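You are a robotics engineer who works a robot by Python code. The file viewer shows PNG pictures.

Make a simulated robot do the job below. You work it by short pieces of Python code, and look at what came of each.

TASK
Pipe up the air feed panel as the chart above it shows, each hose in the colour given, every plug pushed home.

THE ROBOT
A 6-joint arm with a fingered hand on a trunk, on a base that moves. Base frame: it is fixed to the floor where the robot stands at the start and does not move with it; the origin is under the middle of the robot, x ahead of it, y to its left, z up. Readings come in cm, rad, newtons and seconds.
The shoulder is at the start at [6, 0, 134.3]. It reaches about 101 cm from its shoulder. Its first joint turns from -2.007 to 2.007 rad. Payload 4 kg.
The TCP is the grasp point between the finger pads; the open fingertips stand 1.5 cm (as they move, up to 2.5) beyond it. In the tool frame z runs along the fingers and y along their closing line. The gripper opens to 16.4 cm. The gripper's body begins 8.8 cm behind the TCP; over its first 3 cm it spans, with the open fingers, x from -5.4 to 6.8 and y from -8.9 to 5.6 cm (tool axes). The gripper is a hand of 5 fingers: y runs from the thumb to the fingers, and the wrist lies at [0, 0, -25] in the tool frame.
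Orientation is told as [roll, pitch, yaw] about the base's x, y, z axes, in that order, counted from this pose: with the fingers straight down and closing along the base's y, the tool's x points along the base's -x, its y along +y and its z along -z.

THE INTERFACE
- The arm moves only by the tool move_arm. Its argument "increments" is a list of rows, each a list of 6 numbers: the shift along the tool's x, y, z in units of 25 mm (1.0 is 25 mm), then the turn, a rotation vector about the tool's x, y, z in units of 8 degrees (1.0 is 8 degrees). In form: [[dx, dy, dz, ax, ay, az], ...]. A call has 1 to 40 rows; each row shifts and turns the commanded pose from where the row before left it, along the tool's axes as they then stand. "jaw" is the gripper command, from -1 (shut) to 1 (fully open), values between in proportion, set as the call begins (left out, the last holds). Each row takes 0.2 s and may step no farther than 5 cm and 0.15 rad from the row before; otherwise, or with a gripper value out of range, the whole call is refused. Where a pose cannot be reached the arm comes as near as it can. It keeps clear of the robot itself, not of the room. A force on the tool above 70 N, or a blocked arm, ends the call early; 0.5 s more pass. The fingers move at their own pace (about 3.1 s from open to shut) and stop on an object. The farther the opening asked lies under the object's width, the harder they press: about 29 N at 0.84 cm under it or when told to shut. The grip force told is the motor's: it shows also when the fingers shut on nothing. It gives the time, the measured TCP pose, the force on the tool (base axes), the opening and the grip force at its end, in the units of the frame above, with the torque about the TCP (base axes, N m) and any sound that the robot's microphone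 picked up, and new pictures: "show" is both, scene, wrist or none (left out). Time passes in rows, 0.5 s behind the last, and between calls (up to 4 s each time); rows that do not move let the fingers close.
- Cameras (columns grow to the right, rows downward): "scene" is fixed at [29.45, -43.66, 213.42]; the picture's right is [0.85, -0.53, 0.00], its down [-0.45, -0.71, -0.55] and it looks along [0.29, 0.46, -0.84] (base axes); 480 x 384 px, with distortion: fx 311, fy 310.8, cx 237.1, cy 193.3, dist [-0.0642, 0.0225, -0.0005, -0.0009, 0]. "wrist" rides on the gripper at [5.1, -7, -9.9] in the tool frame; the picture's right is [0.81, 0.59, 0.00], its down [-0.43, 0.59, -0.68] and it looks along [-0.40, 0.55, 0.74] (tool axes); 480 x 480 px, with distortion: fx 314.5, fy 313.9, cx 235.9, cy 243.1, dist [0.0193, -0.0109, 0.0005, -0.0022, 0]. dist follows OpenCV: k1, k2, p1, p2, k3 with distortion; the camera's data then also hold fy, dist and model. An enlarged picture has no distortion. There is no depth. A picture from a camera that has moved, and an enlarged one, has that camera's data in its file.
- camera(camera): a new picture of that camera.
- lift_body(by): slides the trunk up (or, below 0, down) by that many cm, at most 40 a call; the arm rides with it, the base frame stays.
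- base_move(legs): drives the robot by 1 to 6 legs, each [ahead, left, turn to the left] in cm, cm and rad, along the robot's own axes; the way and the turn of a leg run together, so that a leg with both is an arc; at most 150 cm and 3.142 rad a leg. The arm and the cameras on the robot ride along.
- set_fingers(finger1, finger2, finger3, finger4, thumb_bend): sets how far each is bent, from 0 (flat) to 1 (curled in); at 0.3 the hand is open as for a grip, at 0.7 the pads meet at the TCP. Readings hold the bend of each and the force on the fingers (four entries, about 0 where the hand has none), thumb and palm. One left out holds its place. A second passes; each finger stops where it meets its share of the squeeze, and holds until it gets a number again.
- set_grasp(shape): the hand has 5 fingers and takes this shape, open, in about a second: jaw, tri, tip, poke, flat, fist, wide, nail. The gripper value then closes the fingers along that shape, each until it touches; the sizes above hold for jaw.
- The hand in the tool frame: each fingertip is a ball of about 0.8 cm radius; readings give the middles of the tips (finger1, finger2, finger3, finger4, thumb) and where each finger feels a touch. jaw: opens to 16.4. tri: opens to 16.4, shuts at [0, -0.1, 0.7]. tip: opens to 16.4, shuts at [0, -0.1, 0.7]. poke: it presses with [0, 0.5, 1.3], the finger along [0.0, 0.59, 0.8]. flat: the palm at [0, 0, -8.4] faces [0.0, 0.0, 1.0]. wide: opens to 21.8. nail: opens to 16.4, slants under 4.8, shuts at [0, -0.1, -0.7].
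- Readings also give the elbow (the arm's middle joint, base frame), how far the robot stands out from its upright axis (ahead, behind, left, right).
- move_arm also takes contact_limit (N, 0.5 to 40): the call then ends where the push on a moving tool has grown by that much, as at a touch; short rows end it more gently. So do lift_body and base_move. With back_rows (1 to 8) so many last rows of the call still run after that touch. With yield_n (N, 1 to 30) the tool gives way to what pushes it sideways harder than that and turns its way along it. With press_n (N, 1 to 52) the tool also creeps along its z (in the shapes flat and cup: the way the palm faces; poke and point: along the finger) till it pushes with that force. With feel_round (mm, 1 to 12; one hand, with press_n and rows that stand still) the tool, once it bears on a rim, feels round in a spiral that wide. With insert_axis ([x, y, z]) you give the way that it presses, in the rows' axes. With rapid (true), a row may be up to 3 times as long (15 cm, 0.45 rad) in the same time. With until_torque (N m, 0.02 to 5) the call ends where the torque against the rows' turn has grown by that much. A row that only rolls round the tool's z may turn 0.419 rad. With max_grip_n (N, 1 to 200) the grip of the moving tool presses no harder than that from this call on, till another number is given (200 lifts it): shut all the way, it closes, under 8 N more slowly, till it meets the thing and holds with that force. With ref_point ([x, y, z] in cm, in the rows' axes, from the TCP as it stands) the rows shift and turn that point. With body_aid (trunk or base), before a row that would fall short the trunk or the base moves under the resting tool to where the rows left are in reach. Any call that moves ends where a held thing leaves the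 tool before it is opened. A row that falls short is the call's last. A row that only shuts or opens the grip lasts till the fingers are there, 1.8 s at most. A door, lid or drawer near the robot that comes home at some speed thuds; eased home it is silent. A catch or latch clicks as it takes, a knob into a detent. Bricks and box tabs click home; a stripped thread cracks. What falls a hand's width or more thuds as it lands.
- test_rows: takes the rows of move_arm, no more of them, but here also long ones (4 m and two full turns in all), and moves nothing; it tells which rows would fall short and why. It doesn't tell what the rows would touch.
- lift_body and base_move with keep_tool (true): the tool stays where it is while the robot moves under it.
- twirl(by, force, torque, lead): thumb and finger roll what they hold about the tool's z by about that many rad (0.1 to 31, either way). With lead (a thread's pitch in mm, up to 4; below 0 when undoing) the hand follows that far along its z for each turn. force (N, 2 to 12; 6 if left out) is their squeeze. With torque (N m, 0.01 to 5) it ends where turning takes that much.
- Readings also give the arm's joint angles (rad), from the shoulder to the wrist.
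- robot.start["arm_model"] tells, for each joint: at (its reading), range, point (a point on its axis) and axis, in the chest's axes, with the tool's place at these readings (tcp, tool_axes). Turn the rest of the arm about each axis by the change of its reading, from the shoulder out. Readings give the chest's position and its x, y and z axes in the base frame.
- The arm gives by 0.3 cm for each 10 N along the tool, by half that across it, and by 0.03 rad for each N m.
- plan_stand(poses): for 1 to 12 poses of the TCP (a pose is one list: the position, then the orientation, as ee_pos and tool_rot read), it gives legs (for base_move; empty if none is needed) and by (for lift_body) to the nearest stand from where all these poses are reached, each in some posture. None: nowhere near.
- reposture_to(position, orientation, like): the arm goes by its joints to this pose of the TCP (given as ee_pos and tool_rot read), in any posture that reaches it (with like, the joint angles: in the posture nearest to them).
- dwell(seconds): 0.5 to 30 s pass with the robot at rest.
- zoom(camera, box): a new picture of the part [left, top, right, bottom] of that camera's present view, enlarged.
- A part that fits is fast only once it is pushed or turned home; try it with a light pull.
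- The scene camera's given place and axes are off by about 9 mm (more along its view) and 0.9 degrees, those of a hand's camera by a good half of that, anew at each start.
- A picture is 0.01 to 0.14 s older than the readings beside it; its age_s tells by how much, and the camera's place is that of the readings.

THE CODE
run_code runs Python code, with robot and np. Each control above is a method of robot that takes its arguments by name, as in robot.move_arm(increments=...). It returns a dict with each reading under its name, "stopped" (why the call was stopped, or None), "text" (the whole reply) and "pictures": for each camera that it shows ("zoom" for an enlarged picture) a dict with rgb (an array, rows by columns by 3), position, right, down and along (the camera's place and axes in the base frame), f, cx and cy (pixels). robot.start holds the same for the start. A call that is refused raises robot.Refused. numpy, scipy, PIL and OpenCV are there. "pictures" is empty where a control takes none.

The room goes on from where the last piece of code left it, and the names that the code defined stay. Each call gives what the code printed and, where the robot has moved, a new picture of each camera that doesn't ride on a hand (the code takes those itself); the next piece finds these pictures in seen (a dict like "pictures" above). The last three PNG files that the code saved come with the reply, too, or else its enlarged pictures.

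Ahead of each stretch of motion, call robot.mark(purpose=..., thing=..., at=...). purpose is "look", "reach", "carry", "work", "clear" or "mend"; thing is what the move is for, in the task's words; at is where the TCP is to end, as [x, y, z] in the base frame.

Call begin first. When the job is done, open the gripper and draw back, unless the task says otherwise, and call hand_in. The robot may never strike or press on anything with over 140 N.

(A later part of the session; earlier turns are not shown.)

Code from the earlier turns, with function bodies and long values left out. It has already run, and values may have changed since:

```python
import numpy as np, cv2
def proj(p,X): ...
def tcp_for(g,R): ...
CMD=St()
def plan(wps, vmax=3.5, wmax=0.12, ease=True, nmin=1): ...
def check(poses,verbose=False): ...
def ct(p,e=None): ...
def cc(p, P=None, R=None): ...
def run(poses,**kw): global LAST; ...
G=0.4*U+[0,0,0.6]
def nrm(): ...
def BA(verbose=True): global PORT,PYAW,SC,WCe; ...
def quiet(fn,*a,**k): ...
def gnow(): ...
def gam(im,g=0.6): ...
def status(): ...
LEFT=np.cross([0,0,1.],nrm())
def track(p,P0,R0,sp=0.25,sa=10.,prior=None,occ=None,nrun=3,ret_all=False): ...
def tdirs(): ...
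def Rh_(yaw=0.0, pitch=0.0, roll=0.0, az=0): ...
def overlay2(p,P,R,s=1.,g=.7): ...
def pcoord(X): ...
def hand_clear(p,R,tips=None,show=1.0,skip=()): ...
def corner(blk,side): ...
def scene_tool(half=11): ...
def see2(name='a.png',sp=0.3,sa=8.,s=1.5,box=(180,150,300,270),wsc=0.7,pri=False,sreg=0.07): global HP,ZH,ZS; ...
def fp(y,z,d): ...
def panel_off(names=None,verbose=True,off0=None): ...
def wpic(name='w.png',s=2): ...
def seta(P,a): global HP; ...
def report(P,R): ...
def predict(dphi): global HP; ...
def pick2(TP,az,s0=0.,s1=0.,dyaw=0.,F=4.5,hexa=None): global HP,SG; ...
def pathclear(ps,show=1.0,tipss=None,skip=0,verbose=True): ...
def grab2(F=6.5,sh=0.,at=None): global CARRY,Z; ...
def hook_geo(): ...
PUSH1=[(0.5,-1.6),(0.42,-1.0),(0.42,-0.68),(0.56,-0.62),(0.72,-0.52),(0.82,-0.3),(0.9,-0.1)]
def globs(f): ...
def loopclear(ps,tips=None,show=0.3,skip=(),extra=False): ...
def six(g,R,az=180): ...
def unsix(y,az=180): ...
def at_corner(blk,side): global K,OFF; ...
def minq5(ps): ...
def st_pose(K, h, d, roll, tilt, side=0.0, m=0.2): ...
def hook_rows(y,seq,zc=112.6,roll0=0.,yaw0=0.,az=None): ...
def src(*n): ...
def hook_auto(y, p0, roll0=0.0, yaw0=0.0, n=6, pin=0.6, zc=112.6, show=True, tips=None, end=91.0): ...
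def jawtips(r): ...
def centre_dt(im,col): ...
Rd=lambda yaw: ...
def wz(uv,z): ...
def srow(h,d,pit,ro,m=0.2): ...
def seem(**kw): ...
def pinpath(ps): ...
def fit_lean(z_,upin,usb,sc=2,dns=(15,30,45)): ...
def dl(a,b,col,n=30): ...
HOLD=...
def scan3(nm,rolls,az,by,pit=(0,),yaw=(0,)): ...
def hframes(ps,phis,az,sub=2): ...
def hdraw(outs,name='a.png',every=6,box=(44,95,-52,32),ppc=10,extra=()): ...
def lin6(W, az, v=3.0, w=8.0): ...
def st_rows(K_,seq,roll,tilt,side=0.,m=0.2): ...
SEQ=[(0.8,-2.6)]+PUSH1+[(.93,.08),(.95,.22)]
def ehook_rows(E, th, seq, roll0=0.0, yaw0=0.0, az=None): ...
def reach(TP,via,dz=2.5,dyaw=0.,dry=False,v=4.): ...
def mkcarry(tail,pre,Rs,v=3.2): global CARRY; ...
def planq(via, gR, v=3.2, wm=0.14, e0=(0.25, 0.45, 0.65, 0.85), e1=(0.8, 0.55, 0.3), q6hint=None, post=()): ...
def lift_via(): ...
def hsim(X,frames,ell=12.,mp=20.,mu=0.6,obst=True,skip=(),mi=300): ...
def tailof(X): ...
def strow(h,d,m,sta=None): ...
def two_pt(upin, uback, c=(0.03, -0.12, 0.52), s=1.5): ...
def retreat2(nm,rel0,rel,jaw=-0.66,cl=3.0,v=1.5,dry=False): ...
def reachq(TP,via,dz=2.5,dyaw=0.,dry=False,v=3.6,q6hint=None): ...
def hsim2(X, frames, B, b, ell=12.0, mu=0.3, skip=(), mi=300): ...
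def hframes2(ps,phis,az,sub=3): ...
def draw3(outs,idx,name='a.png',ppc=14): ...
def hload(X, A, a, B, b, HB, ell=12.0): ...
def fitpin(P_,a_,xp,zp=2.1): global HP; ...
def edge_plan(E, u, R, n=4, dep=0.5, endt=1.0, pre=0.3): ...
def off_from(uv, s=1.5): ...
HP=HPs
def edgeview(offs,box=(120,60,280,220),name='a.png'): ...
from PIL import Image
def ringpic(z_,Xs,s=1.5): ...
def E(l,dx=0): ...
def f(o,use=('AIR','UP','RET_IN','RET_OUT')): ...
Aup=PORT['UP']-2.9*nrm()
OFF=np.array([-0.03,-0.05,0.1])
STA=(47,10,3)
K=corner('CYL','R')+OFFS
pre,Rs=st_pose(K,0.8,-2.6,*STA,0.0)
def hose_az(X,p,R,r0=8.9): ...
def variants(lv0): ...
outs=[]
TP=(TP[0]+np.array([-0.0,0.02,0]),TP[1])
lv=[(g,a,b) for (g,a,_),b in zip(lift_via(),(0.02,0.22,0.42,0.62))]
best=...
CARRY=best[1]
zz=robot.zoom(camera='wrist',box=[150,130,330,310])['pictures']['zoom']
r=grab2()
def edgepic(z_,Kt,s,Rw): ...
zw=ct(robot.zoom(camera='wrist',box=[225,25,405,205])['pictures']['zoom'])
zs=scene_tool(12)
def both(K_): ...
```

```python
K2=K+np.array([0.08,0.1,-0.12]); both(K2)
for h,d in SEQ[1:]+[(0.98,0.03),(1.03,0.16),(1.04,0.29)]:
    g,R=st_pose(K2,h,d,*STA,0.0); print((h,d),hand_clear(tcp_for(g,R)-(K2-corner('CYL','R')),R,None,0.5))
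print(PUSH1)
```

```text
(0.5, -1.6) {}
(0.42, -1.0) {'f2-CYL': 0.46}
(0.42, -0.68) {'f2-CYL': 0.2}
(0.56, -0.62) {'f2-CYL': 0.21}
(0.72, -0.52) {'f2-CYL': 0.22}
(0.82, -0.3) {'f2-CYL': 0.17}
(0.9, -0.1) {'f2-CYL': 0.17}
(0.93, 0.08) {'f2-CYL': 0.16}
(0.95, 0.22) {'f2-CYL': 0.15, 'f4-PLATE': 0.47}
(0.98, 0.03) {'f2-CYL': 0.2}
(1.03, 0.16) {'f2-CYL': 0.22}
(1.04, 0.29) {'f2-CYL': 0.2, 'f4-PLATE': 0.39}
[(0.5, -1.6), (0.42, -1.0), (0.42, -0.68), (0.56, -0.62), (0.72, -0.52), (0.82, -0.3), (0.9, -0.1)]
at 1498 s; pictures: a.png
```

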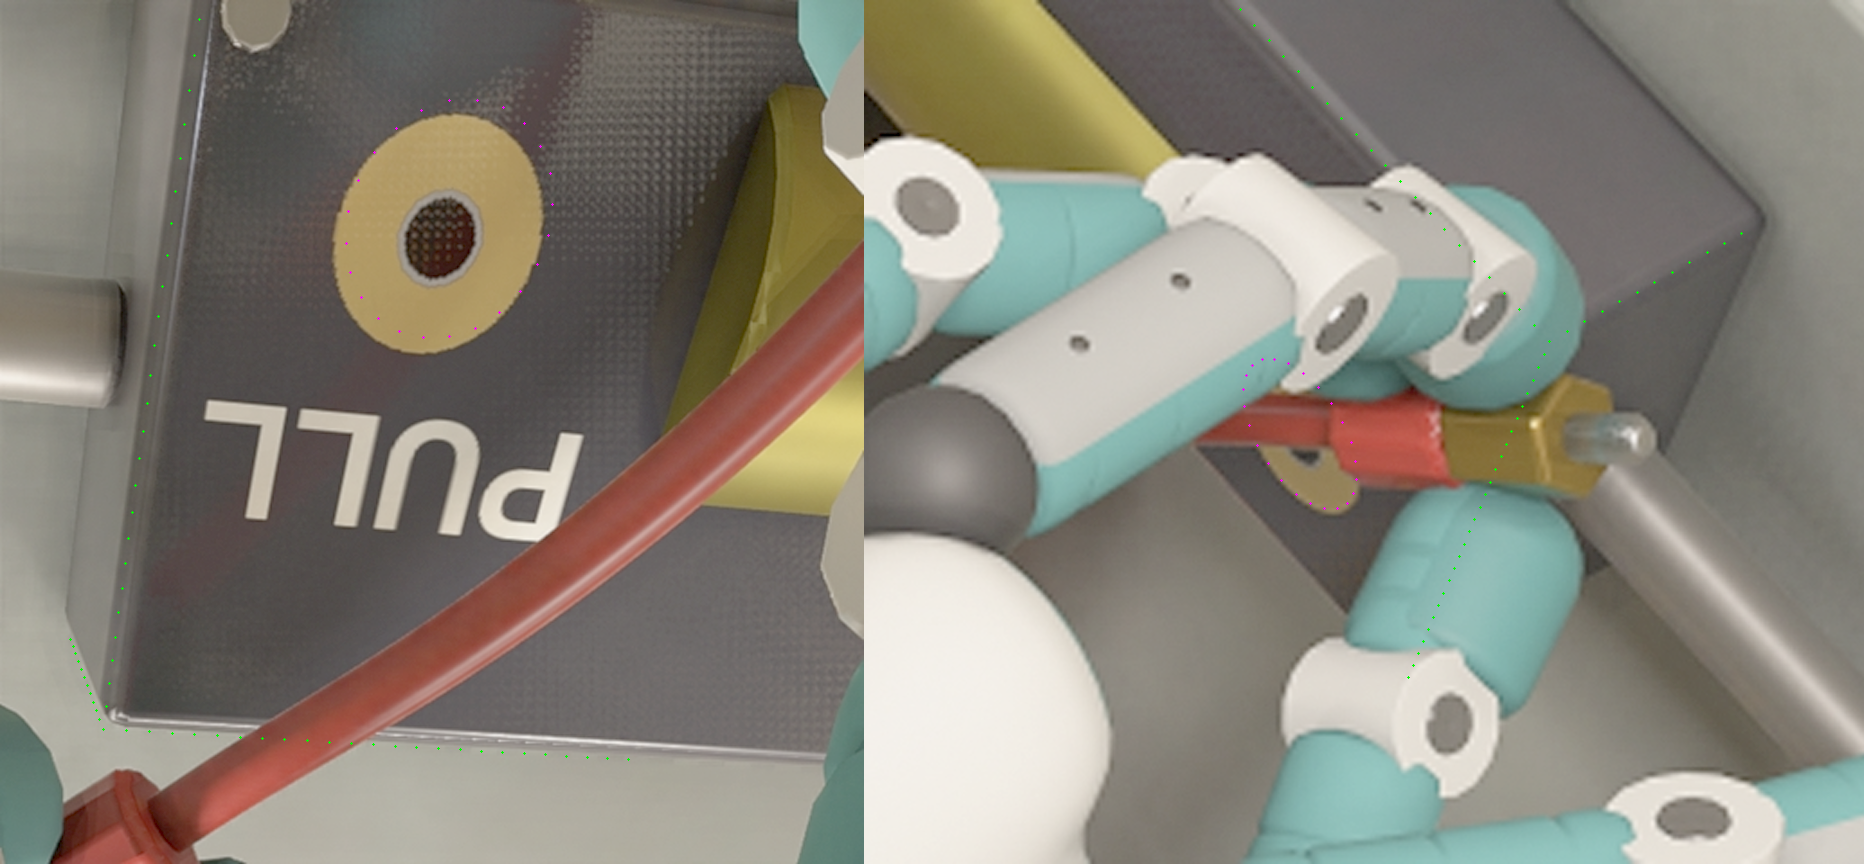

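```python
K=K2
ps=[strow(h,d,-0.02) for h,d in PUSH1]
robot.mark(purpose='work',thing='red hose plug: tip it in the fingers against the block corner',at=list(map(float,ps[-1][0])))
quiet(run,ps); status(); tdirs()
predict(22); seta(HP[0]+np.array([0,0,-0.3]),HP[1][:,0]); im=see2(sp=0.3,sa=12,pri=True)
```

```text
t 1500.3 tcp [ 90.21  -5.1  120.5 ] F [ 0.2 -0.6  0.6] ff [0.0, 0.1, 2.3, 0.0, 2.0] w 1.47  
    f2 [0.78 0.74 0.56]>None | f3 [-0.69  0.93  0.37]>[ 0.23 -0.24  0.13] | th [ 0.01 -1.17  0.38]>[ 0.02  0.33 -0.04]
scores [59.0, 59.0] sreg [ 0.02 -0.03] P [-1.52 -0.05  0.67] a [-0.95   0.064  0.305] phi 17.8 e -0.24 hexahead 1.55 | f2(n0.60 d1.11 F0.1) f3(n-0.03 d1.04 F2.3) th(n0.19 d1.03 F2.0)
at 1500 s; pictures: scene, a.png
```

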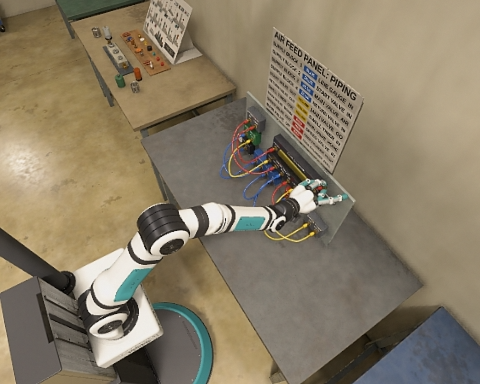

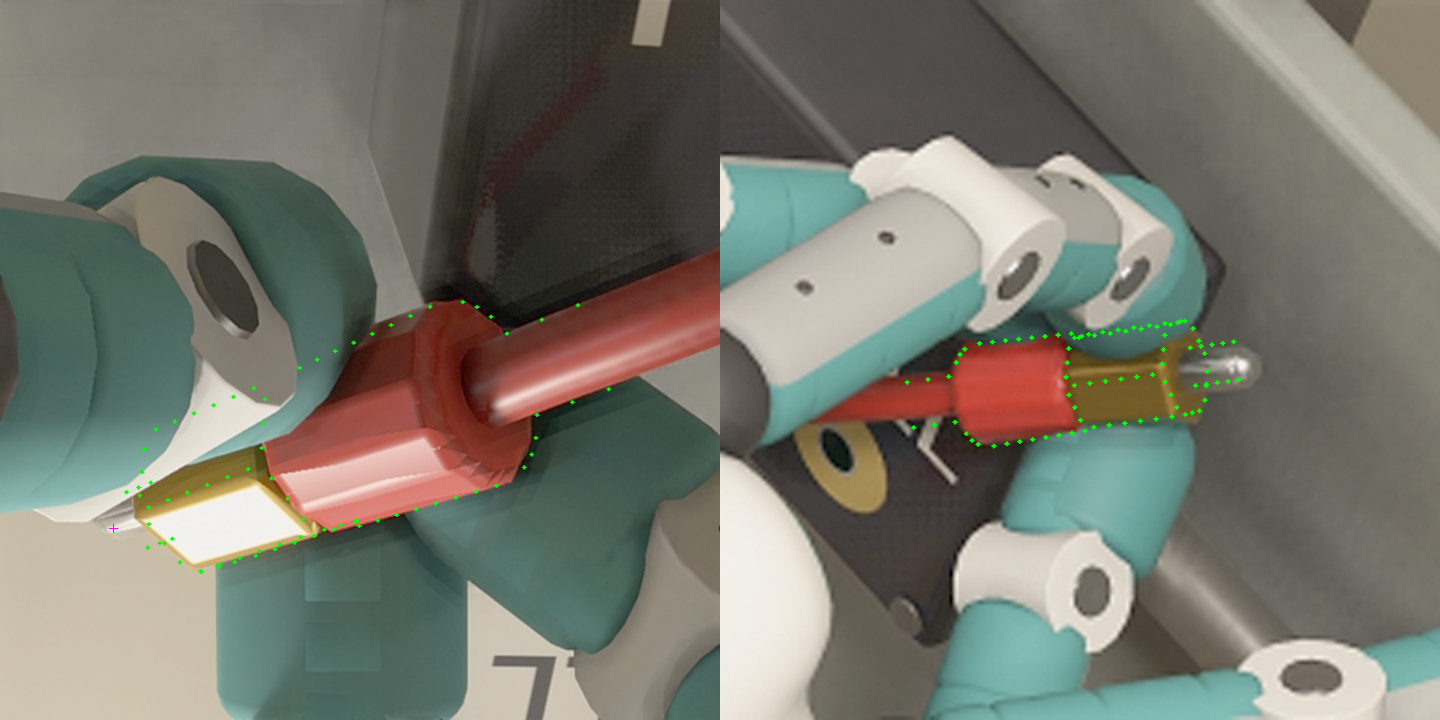

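```python
LAST=robot.dwell(seconds=0.5); status(); tdirs()
im=see2(sp=0.2,sa=8,pri=False,wsc=1.0)
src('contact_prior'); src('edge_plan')
```

```text
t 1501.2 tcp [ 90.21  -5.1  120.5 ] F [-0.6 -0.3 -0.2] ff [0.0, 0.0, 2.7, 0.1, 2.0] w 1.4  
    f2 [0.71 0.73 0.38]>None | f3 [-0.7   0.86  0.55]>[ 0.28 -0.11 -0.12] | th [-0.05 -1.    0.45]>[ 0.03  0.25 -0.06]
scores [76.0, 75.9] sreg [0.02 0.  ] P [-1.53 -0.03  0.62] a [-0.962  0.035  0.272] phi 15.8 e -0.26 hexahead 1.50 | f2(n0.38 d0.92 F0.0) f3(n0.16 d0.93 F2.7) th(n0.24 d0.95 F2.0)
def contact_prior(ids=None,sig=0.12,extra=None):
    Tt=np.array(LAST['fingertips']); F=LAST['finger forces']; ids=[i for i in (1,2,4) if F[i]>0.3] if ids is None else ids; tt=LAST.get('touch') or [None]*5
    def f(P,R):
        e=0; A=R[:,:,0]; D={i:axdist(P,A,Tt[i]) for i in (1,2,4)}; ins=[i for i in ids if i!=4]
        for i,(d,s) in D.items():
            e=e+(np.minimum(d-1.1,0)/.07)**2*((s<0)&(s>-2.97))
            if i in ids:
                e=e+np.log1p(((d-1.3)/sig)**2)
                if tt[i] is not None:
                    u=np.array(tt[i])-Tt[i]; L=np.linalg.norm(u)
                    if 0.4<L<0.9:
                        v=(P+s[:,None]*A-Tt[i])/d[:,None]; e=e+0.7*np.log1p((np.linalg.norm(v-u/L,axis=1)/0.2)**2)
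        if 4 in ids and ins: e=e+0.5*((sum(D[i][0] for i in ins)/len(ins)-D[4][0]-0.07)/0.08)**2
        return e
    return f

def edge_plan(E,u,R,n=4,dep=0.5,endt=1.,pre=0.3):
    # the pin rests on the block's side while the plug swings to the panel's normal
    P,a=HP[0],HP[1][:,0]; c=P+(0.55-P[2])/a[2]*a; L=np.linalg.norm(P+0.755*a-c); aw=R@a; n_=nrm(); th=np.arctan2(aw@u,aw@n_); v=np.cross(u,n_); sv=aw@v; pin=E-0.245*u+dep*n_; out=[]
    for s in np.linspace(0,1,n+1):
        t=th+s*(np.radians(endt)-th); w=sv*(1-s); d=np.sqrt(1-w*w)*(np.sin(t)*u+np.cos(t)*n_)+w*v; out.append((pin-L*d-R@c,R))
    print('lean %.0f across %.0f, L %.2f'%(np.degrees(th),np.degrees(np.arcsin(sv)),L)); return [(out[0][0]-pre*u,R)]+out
at 1501 s; pictures: scene, a.png
```

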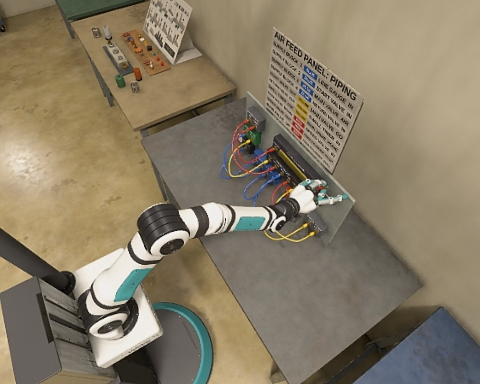

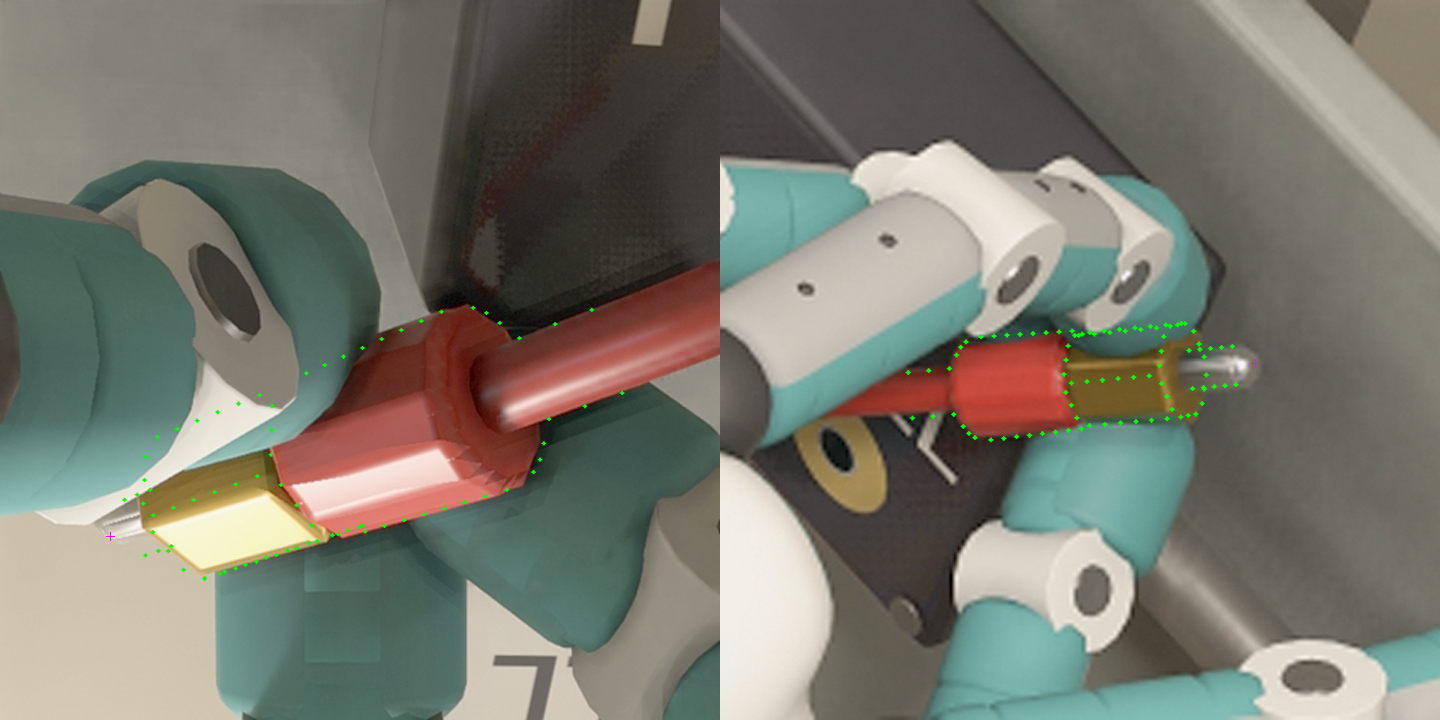

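```python
OFF=np.array([0.0,-0.1,0.2]); print(hook_geo())
for y,p0,r0,pin in [(-3.1,16.,6.,0.57),(-3.1,14.,6.,0.57),(-3.3,15.,0.,0.57)]:
    print('---',y,p0,r0)
    seq=hook_auto(y,p0,r0,0.,n=8,pin=pin,end=86.,tips=None)
```

```text
(np.float64(1.5028364936728793), np.float64(0.08570803802214577), np.float64(-0.41213375331395524), np.float64(0.275477721635351))
--- -3.1 16.0 6.0
(np.float64(-2.57), np.float64(-0.44), np.float64(16.0), 0, 0) {'f3-BARREL': -0.24, 'f3-BARREL2': -0.15, 'f3-CYL': 0.19, 'f3-BARREL3': 0.22, 'f4-PLATE': 0.33}
(np.float64(-2.35), np.float64(-0.24), np.float64(16.0), 0, 0) {'f3-BARREL': -0.51, 'f3-BARREL2': -0.32, 'f3-CYL': -0.09, 'f3-BARREL3': 0.05, 'f4-PLATE': 0.13}
(np.float64(-2.2), np.float64(-0.44), np.float64(13.5), 0, 0) {'f3-BARREL': -0.21, 'f3-BARREL2': -0.15, 'f3-CYL': 0.12, 'f3-BARREL3': 0.23}
(np.float64(-2.03), np.float64(-0.62), np.float64(11.2), 0, 0) {'f3-BARREL': -0.05, 'f3-BARREL2': 0.07, 'f3-CYL': 0.25, 'f3-BARREL3': 0.39}
(np.float64(-1.83), np.float64(-0.79), np.float64(8.9), 0, 0) {'f3-BARREL': 0.08, 'f3-BARREL2': 0.22, 'f3-CYL': 0.34}
(np.float64(-1.62), np.float64(-0.93), np.float64(6.8), 0, 0) {'f3-BARREL': 0.23, 'f3-BARREL2': 0.32, 'f3-CYL': 0.39}
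(np.float64(-1.38), np.float64(-1.06), np.float64(4.8), 0, 0) {'f3-BARREL': 0.31, 'f3-CYL': 0.39, 'f3-BARREL2': 0.46}
(np.float64(-1.12), np.float64(-1.16), np.float64(3.1), 0, 0) {'f3-BARREL': 0.35, 'f3-CYL': 0.41}
(np.float64(-0.84), np.float64(-1.23), np.float64(1.5), 0, 0) {'f3-BARREL': 0.43, 'f3-CYL': 0.46}
(np.float64(-0.54), np.float64(-1.3), np.float64(0.5), 0, 0) {}
loops {}
margin 27
--- -3.1 14.0 6.0
(np.float64(-2.6), np.float64(-0.37), np.float64(14.0), 0, 0) {'f3-BARREL': -0.15, 'f3-BARREL2': -0.1, 'f3-CYL': 0.22, 'f3-BARREL3': 0.25}
(np.float64(-2.38), np.float64(-0.17), np.float64(14.0), 0, 0) {'f3-BARREL': -0.43, 'f3-BARREL2': -0.29, 'f3-CYL': -0.07, 'f3-BARREL3': 0.08, 'f4-PLATE': 0.35}
(np.float64(-2.23), np.float64(-0.38), np.float64(11.8), 0, 0) {'f3-BARREL': -0.16, 'f3-BARREL2': -0.13, 'f3-CYL': 0.14, 'f3-BARREL3': 0.24}
(np.float64(-2.06), np.float64(-0.58), np.float64(9.8), 0, 0) {'f3-BARREL': 0.0, 'f3-BARREL2': 0.09, 'f3-CYL': 0.27, 'f3-BARREL3': 0.4}
(np.float64(-1.86), np.float64(-0.76), np.float64(7.8), 0, 0) {'f3-BARREL': 0.12, 'f3-BARREL2': 0.23, 'f3-CYL': 0.36}
(np.float64(-1.64), np.float64(-0.91), np.float64(6.0), 0, 0) {'f3-BARREL': 0.26, 'f3-BARREL2': 0.33, 'f3-CYL': 0.4}
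(np.float64(-1.39), np.float64(-1.05), np.float64(4.3), 0, 0) {'f3-BARREL': 0.32, 'f3-CYL': 0.39, 'f3-BARREL2': 0.47}
(np.float64(-1.13), np.float64(-1.16), np.float64(2.7), 0, 0) {'f3-BARREL': 0.36, 'f3-CYL': 0.41}
(np.float64(-0.84), np.float64(-1.23), np.float64(1.4), 0, 0) {'f3-BARREL': 0.43, 'f3-CYL': 0.46}
(np.float64(-0.54), np.float64(-1.3), np.float64(0.5), 0, 0) {}
loops {}
margin 27
--- -3.3 15.0 0.0
(np.float64(-2.6), np.float64(-0.41), np.float64(15.0), 0, 0) {'f3-BARREL2': 0.08, 'f3-BARREL': 0.1, 'f4-CYL': 0.33, 'f3-BARREL3': 0.33, 'f4-PLATE': 0.36, 'f3-CYL': 0.39}
(np.float64(-2.38), np.float64(-0.21), np.float64(15.0), 0, 0) {'f3-BARREL': -0.2, 'f3-BARREL2': -0.16, 'f3-CYL': 0.1, 'f3-BARREL3': 0.12, 'f4-PLATE': 0.16, 'f4-CYL': 0.32}
(np.float64(-2.23), np.float64(-0.41), np.float64(12.7), 0, 0) {'f3-BARREL2': -0.03, 'f3-BARREL': 0.0, 'f3-CYL': 0.27, 'f3-BARREL3': 0.32, 'f4-CYL': 0.39}
(np.float64(-2.05), np.float64(-0.6), np.float64(10.5), 0, 0) {'f3-BARREL2': 0.14, 'f3-BARREL': 0.18, 'f3-CYL': 0.38, 'f3-BARREL3': 0.45, 'f4-CYL': 0.45}
(np.float64(-1.86), np.float64(-0.77), np.float64(8.4), 0, 0) {'f3-BARREL': 0.25, 'f3-BARREL2': 0.32, 'f3-CYL': 0.46}
(np.float64(-1.63), np.float64(-0.92), np.float64(6.4), 0, 0) {'f3-BARREL': 0.35, 'f3-BARREL2': 0.38, 'f3-CYL': 0.48}
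(np.float64(-1.39), np.float64(-1.05), np.float64(4.6), 0, 0) {'f3-BARREL': 0.43, 'f3-CYL': 0.45, 'f3-BARREL2': 0.48}
(np.float64(-1.13), np.float64(-1.16), np.float64(2.9), 0, 0) {'f3-BARREL': 0.43, 'f3-CYL': 0.45}
(np.float64(-0.85), np.float64(-1.23), np.float64(1.5), 0, 0) {'f3-BARREL': 0.44, 'f3-CYL': 0.47}
(np.float64(-0.54), np.float64(-1.3), np.float64(0.5), 0, 0) {'f3-BARREL': 0.5}
loops {}
margin 27
at 1501 s; pictures: none, as the robot has not moved
```

```python
YH=-3.7; R0H=1.
seq=hook_auto(YH,15.,R0H,0.,n=8,pin=0.58,end=86.,tips=None)
first=(-2.75,-1.0,15.,0,0); pe,Re=hook_rows(YH,[first],112.6,R0H,0.)[0]; ge=pe+Re@G
A0=six(gnow(),CMD.R,180); print(A0.round(1))
ys=[A0+[-1.5,-0.1,0.2,0,0,0],np.r_[fp(-4.7,117.5,-2.7),32,12,-2],np.r_[fp(-3.9,112.5,-2.5),10,14,0],np.r_[fp(YH,109.9,-1.9),R0H,15,0],six(ge,Re,180)]
ps=plan([unsix(y,180) for y in ys],1.8,0.1,True); check(ps); pathclear(ps,0.8,(None,),skip=2); loopclear(ps,None,1.0)
pin=[pcoord(p+R@(HP[0]+0.755*HP[1][:,0])-OFF)[0].round(1).tolist() for p,R in ps]; print(pin)
pp=[(CMD.p,CMD.R)]+ps; F=hframes2(pp,np.full(len(pp),16.),180,3)
Xs=outs[2][-1]; o0,_=hsim2(Xs,[F[0]]*4,Aup,-nrm()); out,tq=hsim2(o0[-1],F,Aup,-nrm())
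print([hose_az(out[3*i],*pp[i],6.) for i in range(0,len(pp),2)]); print([(pp[i][1].T@tq[3*i]).round(2)[1:].tolist() for i in range(0,len(pp),2)])
draw3([out],list(range(0,len(out),8))+[-1])
```

```text
(np.float64(-2.6), np.float64(-0.4), np.float64(15.0), 0, 0) {'f3-BARREL': 0.18, 'f3-BARREL2': 0.21, 'f3-CYL': 0.35, 'f4-PLATE': 0.37}
(np.float64(-2.38), np.float64(-0.2), np.float64(15.0), 0, 0) {'f3-BARREL': -0.07, 'f3-BARREL2': 0.02, 'f3-CYL': 0.06, 'f4-PLATE': 0.17, 'f3-BARREL3': 0.37}
(np.float64(-2.23), np.float64(-0.4), np.float64(12.7), 0, 0) {'f3-BARREL': 0.11, 'f3-CYL': 0.24, 'f3-BARREL2': 0.25}
(np.float64(-2.05), np.float64(-0.59), np.float64(10.5), 0, 0) {'f3-BARREL': 0.32, 'f3-CYL': 0.35, 'f3-BARREL2': 0.39}
(np.float64(-1.86), np.float64(-0.76), np.float64(8.4), 0, 0) {'f3-CYL': 0.43, 'f3-BARREL': 0.47}
(np.float64(-1.63), np.float64(-0.91), np.float64(6.4), 0, 0) {'f3-CYL': 0.46}
(np.float64(-1.39), np.float64(-1.04), np.float64(4.6), 0, 0) {'f3-CYL': 0.43}
(np.float64(-1.13), np.float64(-1.15), np.float64(2.9), 0, 0) {'f3-CYL': 0.43}
(np.float64(-0.85), np.float64(-1.22), np.float64(1.5), 0, 0) {'f3-CYL': 0.46}
(np.float64(-0.54), np.float64(-1.3), np.float64(0.5), 0, 0) {}
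loops {}
margin 27
[ 90.8  -5.2 120.3  47.7   9.    5.3]
rows 12 margin 45 deg, max dq 0.18, min|q5| 33, end q [ -2.  43.  97.   3. -35. -91.]
clear {'f3-BARREL': (0.69, 11), 'f3-BARREL2': (0.73, 11)}
loops {}
[[0.0, -6.6, 121.8], [-1.0, -6.6, 121.9], [-1.6, -6.4, 121.3], [-2.0, -6.0, 120.3], [-2.1, -5.7, 119.2], [-2.0, -5.3, 118.2], [-2.0, -4.9, 117.1], [-1.9, -4.5, 115.9], [-1.7, -4.1, 114.5], [-1.5, -3.7, 112.6], [-0.9, -3.5, 112.0], [-0.2, -3.5, 112.0]]
[(-6, -2.4), (-7, -2.4), (-7, -2.0), (-8, -1.6), (-8, -1.4), (-4, -1.5), (-3, -1.6)]
[[0.07, -0.03], [0.07, -0.03], [0.05, -0.03], [0.03, -0.05], [0.02, -0.06], [0.02, -0.02], [0.02, -0.02]]
at 1501 s; pictures: a.png
```

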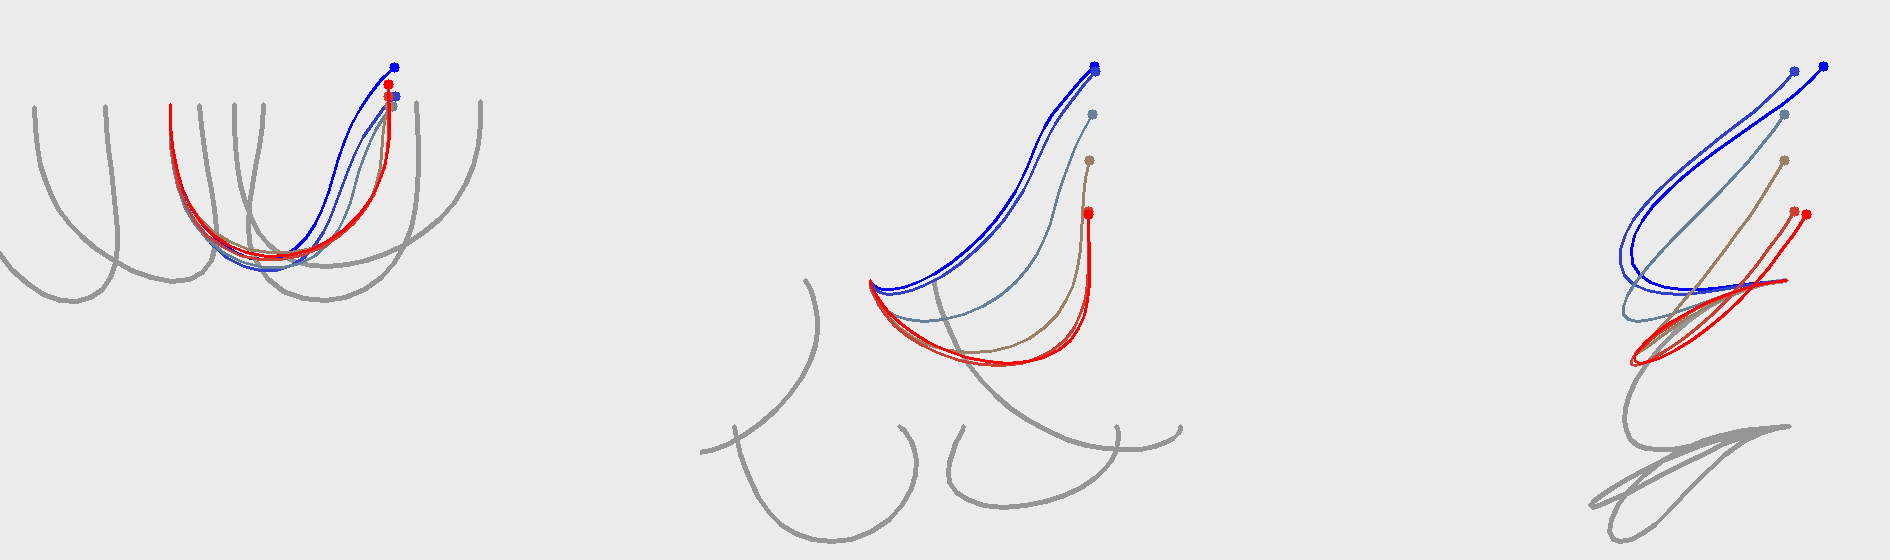

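```python
robot.mark(purpose='work',thing='red hose plug: straighten in the fingers under the block edge',at=list(map(float,ps[-1][0])))
quiet(run,ps,jaw=-0.925,max_grip_n=6.5); status(); tdirs()
OFF=panel_off(); im=see2(sp=0.2,sa=8)
zz=cc(robot.zoom(camera='wrist',box=[130,170,310,350])['pictures']['zoom']); im=gam(cv2.resize(zz['rgb'],None,fx=1.8,fy=1.8,interpolation=cv2.INTER_CUBIC),.55).copy()
for yy in np.arange(-4.5,0,0.25): cv2.circle(im,tuple((proj(zz,fp(yy,112.6,0))[0]*1.8).round().astype(int).tolist()),2,(0,255,0),-1)
for dd in np.arange(0,2.9,0.25): cv2.circle(im,tuple((proj(zz,fp(-4.5,112.6,dd))[0]*1.8).round().astype(int).tolist()),2,(0,255,0),-1)
Image.fromarray(im).save('b.png')
```

```text
t 1504.0 tcp [ 89.08  -3.62 110.21] F [-1.   0.1 -0.2] ff [0.1, 0.0, 2.5, 0.0, 2.0] w 1.4  
    f2 [0.71 0.73 0.38]>None | f3 [-0.7   0.86  0.55]>[ 0.32 -0.22 -0.02] | th [-0.05 -1.    0.45]>[0.1  0.28 0.01]
PULL [-0.1  -0.25  0.22] 96% => off [-0.06 -0.22  0.24] sd [0.12 0.09 0.07]
scores [39.8, 39.6] sreg [-0.06  0.03] P [-1.44  0.03  0.74] a [-0.934  0.074  0.349] phi 20.5 e -0.23 hexahead 1.43 | f2(n0.42 d0.95 F0.0) f3(n0.08 d0.89 F2.5) th(n0.22 d0.95 F2.0)
at 1504 s; pictures: scene, a.png, b.png
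```

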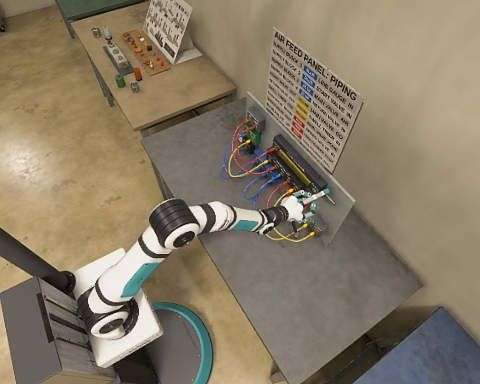

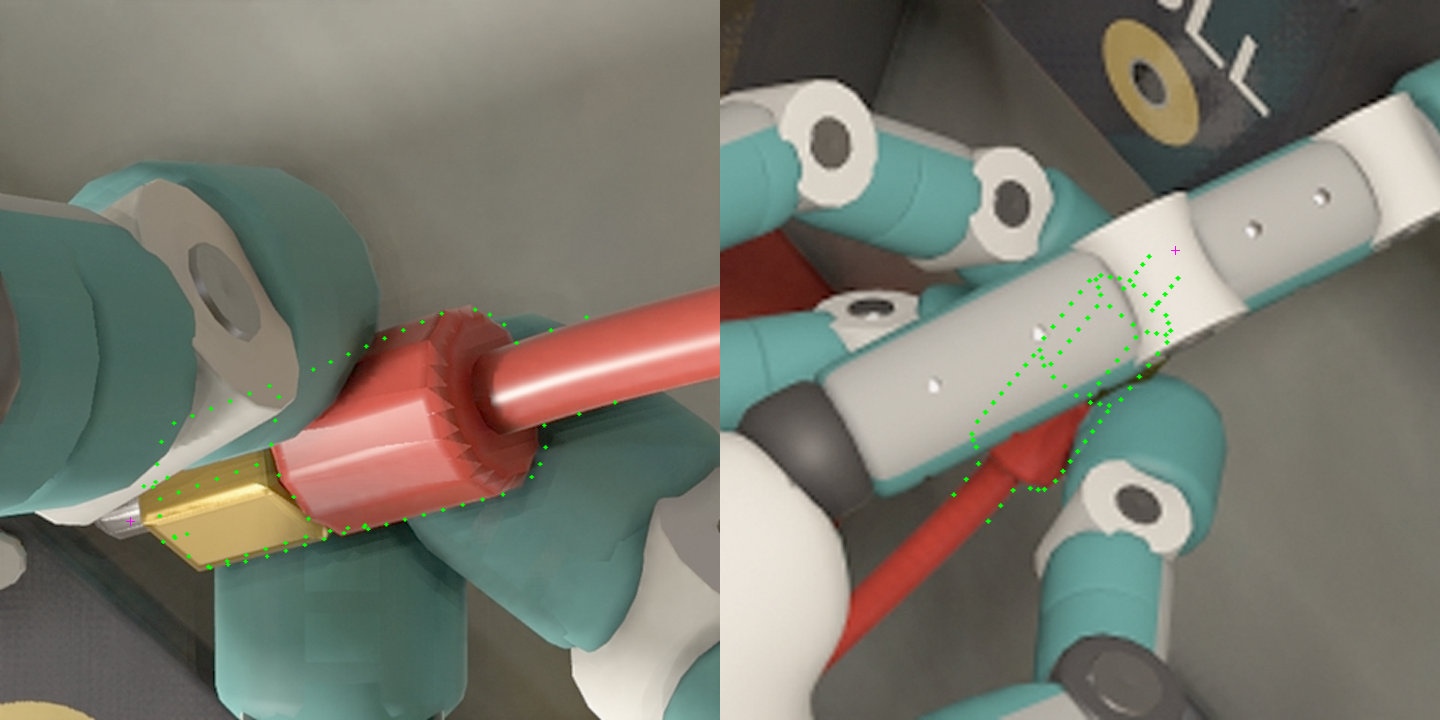

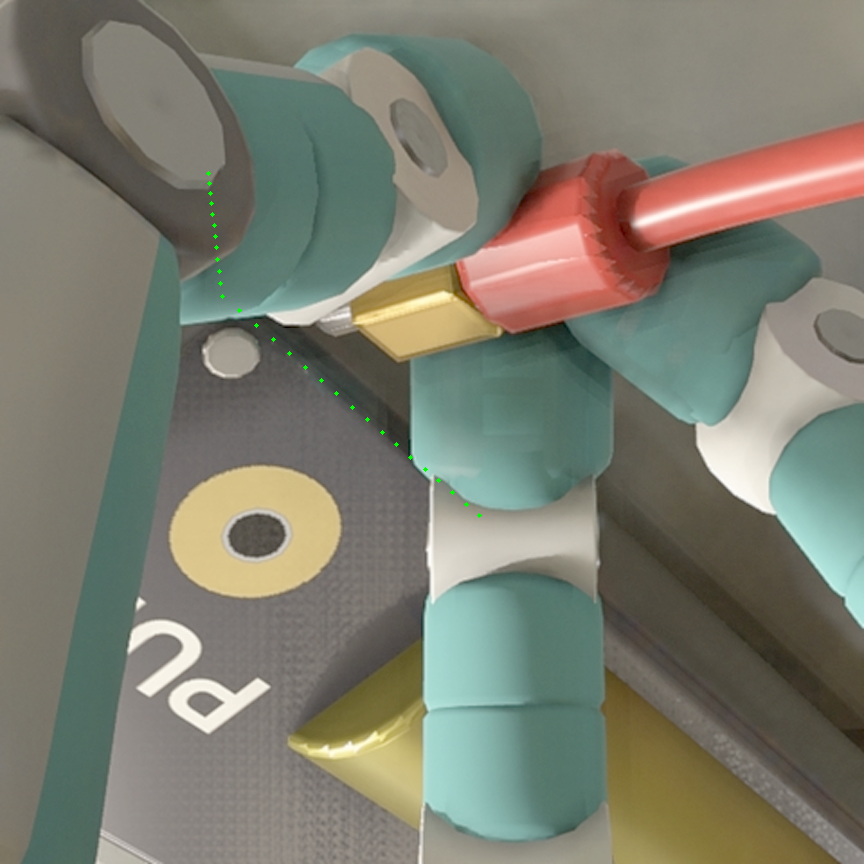

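```python
seta([-1.53,-0.03,0.63],[-0.96,0.04,0.28]); OFF=np.array([-0.03,-0.2,0.22])
seq=[tuple(map(float,s)) for s in hook_auto(YH,15.,R0H,0.,n=8,pin=0.58,end=86.,show=False)]
seq=[(z,d+dd,p,0,0) for (z,d,p,_,_),dd in zip(seq,(0.05,0.04,0.02,0,-0.02,-0.03,0,0,0,0))]
ps=hook_rows(YH,seq[:6],112.6,R0H,0.); pathclear(ps,0.3,(None,))
quiet(run,ps); status(); tdirs()
predict(32); im=see2(sp=0.25,sa=10,wsc=0.15)
```

```text
loops {}
margin 27
clear {'f3-BARREL': (-0.08, 1), 'f3-BARREL2': (0.01, 1), 'f3-CYL': (0.04, 1), 'f4-PLATE': (0.15, 1)}
t 1505.8 tcp [ 89.09  -3.72 111.26] F [ 0.4 -0.2 -1.7] ff [0.0, 0.1, 2.5, 0.0, 2.0] w 1.39  
    f2 [0.71 0.73 0.38]>None | f3 [-0.53  0.88  0.49]>[ 0.13 -0.27  0.08] | th [-0.05 -1.    0.45]>[-0.02  0.31 -0.05]
scores [33.4, 33.4] sreg [-0.01 -0.02] P [-0.8  -0.16  0.94] a [-0.604  0.06   0.795] phi 52.8 e -0.35 hexahead 0.88 | f2(n0.87 d1.30 F0.1) f3(n-0.05 d1.07 F2.5) th(n0.30 d0.84 F2.0)
at 1506 s; pictures: scene, a.png
```

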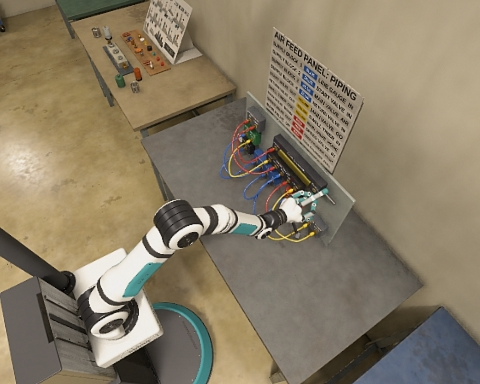

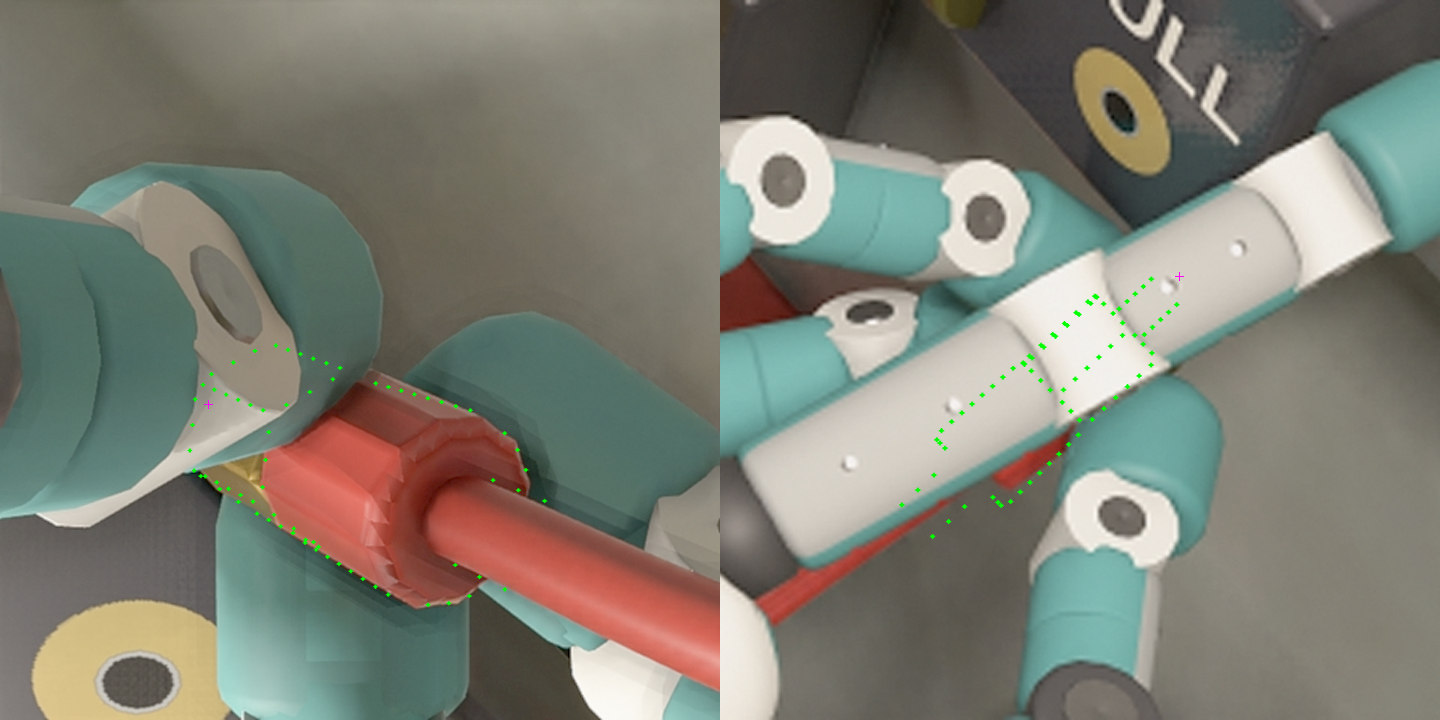

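```python
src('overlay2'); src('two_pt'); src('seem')
ZH=ct(robot.zoom(camera='wrist',box=[195,175,285,265])['pictures']['zoom']); ZS=scene_tool(7)
rs=track(ZH,HP[0],HP[1],0.15,6,lambda P,R:0*P[:,0],ret_all=True)
for r in rs: print(round(r[0],1),end=' '); report(r[1],r[2])
HP=(rs[0][1],rs[0][2]); o=np.array(ZH['position']); u=HP[0]-1.5*HP[1][:,0]-o; u/=np.linalg.norm(u)
ims=[overlay2(ZS,HP[0]+t*u,HP[1],1.6,.7)[150:614,:600] for t in (0,0.2,0.4)]
Image.fromarray(np.hstack(ims)).save('b.png'); Image.fromarray(overlay2(ZH,*HP,1.8,.6)).save('a.png')
```

```text
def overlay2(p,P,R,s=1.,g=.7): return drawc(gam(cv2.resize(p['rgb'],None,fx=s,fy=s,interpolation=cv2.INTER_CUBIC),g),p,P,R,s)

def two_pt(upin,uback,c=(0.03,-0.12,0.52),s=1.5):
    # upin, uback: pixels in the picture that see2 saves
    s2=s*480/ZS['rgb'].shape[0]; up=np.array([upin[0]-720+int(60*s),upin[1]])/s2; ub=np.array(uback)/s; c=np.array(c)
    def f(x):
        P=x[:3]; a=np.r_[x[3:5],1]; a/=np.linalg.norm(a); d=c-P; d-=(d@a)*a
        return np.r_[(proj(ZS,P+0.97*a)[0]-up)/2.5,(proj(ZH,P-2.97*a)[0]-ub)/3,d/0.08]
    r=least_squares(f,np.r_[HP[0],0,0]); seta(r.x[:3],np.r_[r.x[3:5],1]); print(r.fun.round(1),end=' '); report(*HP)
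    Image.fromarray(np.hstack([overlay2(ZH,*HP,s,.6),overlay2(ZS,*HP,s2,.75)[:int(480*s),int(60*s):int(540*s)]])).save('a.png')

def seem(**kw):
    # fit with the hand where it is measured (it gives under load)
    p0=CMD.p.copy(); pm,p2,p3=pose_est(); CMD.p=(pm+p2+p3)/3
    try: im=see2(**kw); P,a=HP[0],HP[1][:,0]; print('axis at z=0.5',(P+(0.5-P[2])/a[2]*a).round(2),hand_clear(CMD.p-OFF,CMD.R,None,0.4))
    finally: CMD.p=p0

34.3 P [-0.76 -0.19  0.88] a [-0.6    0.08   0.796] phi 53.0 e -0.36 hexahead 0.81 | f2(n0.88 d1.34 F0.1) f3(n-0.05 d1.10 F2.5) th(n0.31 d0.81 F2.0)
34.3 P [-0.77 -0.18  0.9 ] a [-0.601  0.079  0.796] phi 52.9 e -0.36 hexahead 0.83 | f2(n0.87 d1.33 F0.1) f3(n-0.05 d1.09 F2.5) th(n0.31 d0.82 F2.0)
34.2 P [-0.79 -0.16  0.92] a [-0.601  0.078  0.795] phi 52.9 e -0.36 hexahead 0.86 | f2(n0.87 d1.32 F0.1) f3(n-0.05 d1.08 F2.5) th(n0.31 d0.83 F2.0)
at 1506 s; pictures: b.png, a.png
```

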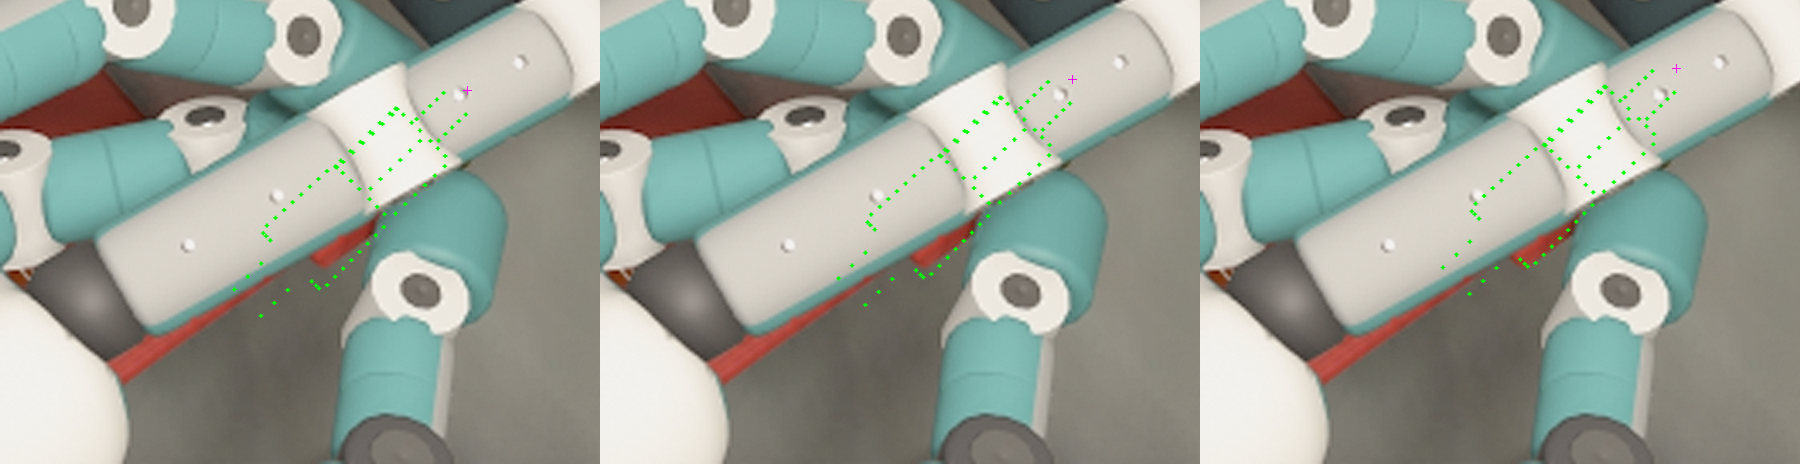

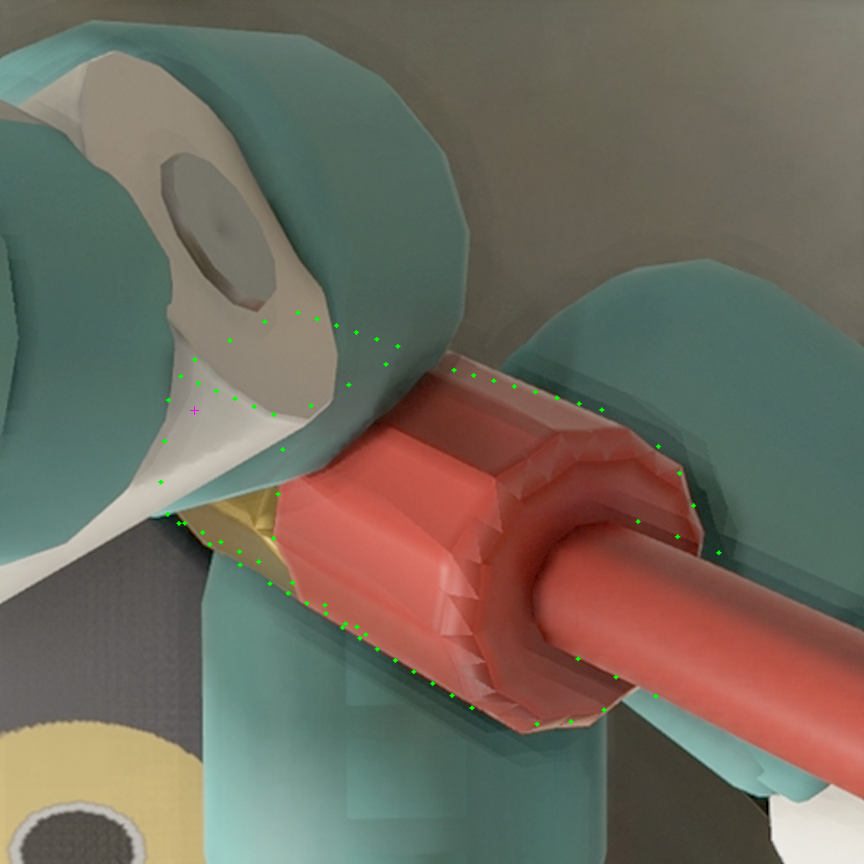

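```python
seta([-0.94,0.0,1.18],[-0.6,0.07,0.8]); print(np.round(hook_geo(),2))
Pt=HP[0]; a=HP[1][:,0]; piv=np.array([-0.27,0,0.29]); L=np.linalg.norm((Pt+0.755*a-piv)[[0,2]]); print(L)
seq=[]
for f,pit,pin,zt in ((53,6.4,0.55,-0.47),(53,6.4,0.72,-0.45),(60,5.2,0.68,-0.39),(67,3.9,0.63,-0.38),(74,2.6,0.58,-0.38),(81,1.4,0.54,-0.38),(88,0.5,0.5,-0.38)):
    R=Rh_(pitch=pit,roll=R0H,az=180); v=R@(piv+L*np.array([-np.cos(np.radians(f)),0,np.sin(np.radians(f))])-G*[1,0,1]); seq.append((round(float(zt-v[2]),2),round(float(pin-v@nrm()),2),pit,0,0))
print(seq); ps=hook_rows(YH+0.08,seq,112.6,R0H,0.); c=pathclear(ps,0.4,(None,))
if c>-0.05:
    quiet(run,ps); status(); tdirs()
    seta([-0.33,-0.05,1.45],[-0.04,0.04,1]); im=see2(sp=0.2,sa=8,wsc=0.3)
```

```text
[ 1.1   0.28 -0.32  0.93]
1.8671580825613783
[(-1.73, -0.76, 6.4, 0, 0), (-1.71, -0.59, 6.4, 0, 0), (-1.47, -0.71, 5.2, 0, 0), (-1.28, -0.82, 3.9, 0, 0), (-1.1, -0.92, 2.6, 0, 0), (-0.9, -0.99, 1.4, 0, 0), (-0.7, -1.04, 0.5, 0, 0)]
clear {'f3-CYL': (0.34, 3)}
t 1507.6 tcp [ 88.99  -3.64 112.13] F [-0.8 -0.6  0. ] ff [0.0, 1.1, 0.0, 0.0, 0.7] w 1.3  
    f2 [0.75 1.1  0.61]>[-0.21 -0.61 -0.11] | f3 [-0.66  0.86  0.61]>None | th [ 0.05 -1.2   0.64]>[ 0.06  0.42 -0.06]
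scores [21.3, 21.2] sreg [-0.03 -0.02] P [-0.78 -0.08  1.01] a [-0.295  0.414  0.861] phi 71.1 e -0.66 hexahead 0.58 | f2(n1.32 d1.95 F1.1) f3(n-0.02 d1.03 F0.0) th(n0.66 d1.01 F0.7)
at 1508 s; pictures: scene, a.png
```

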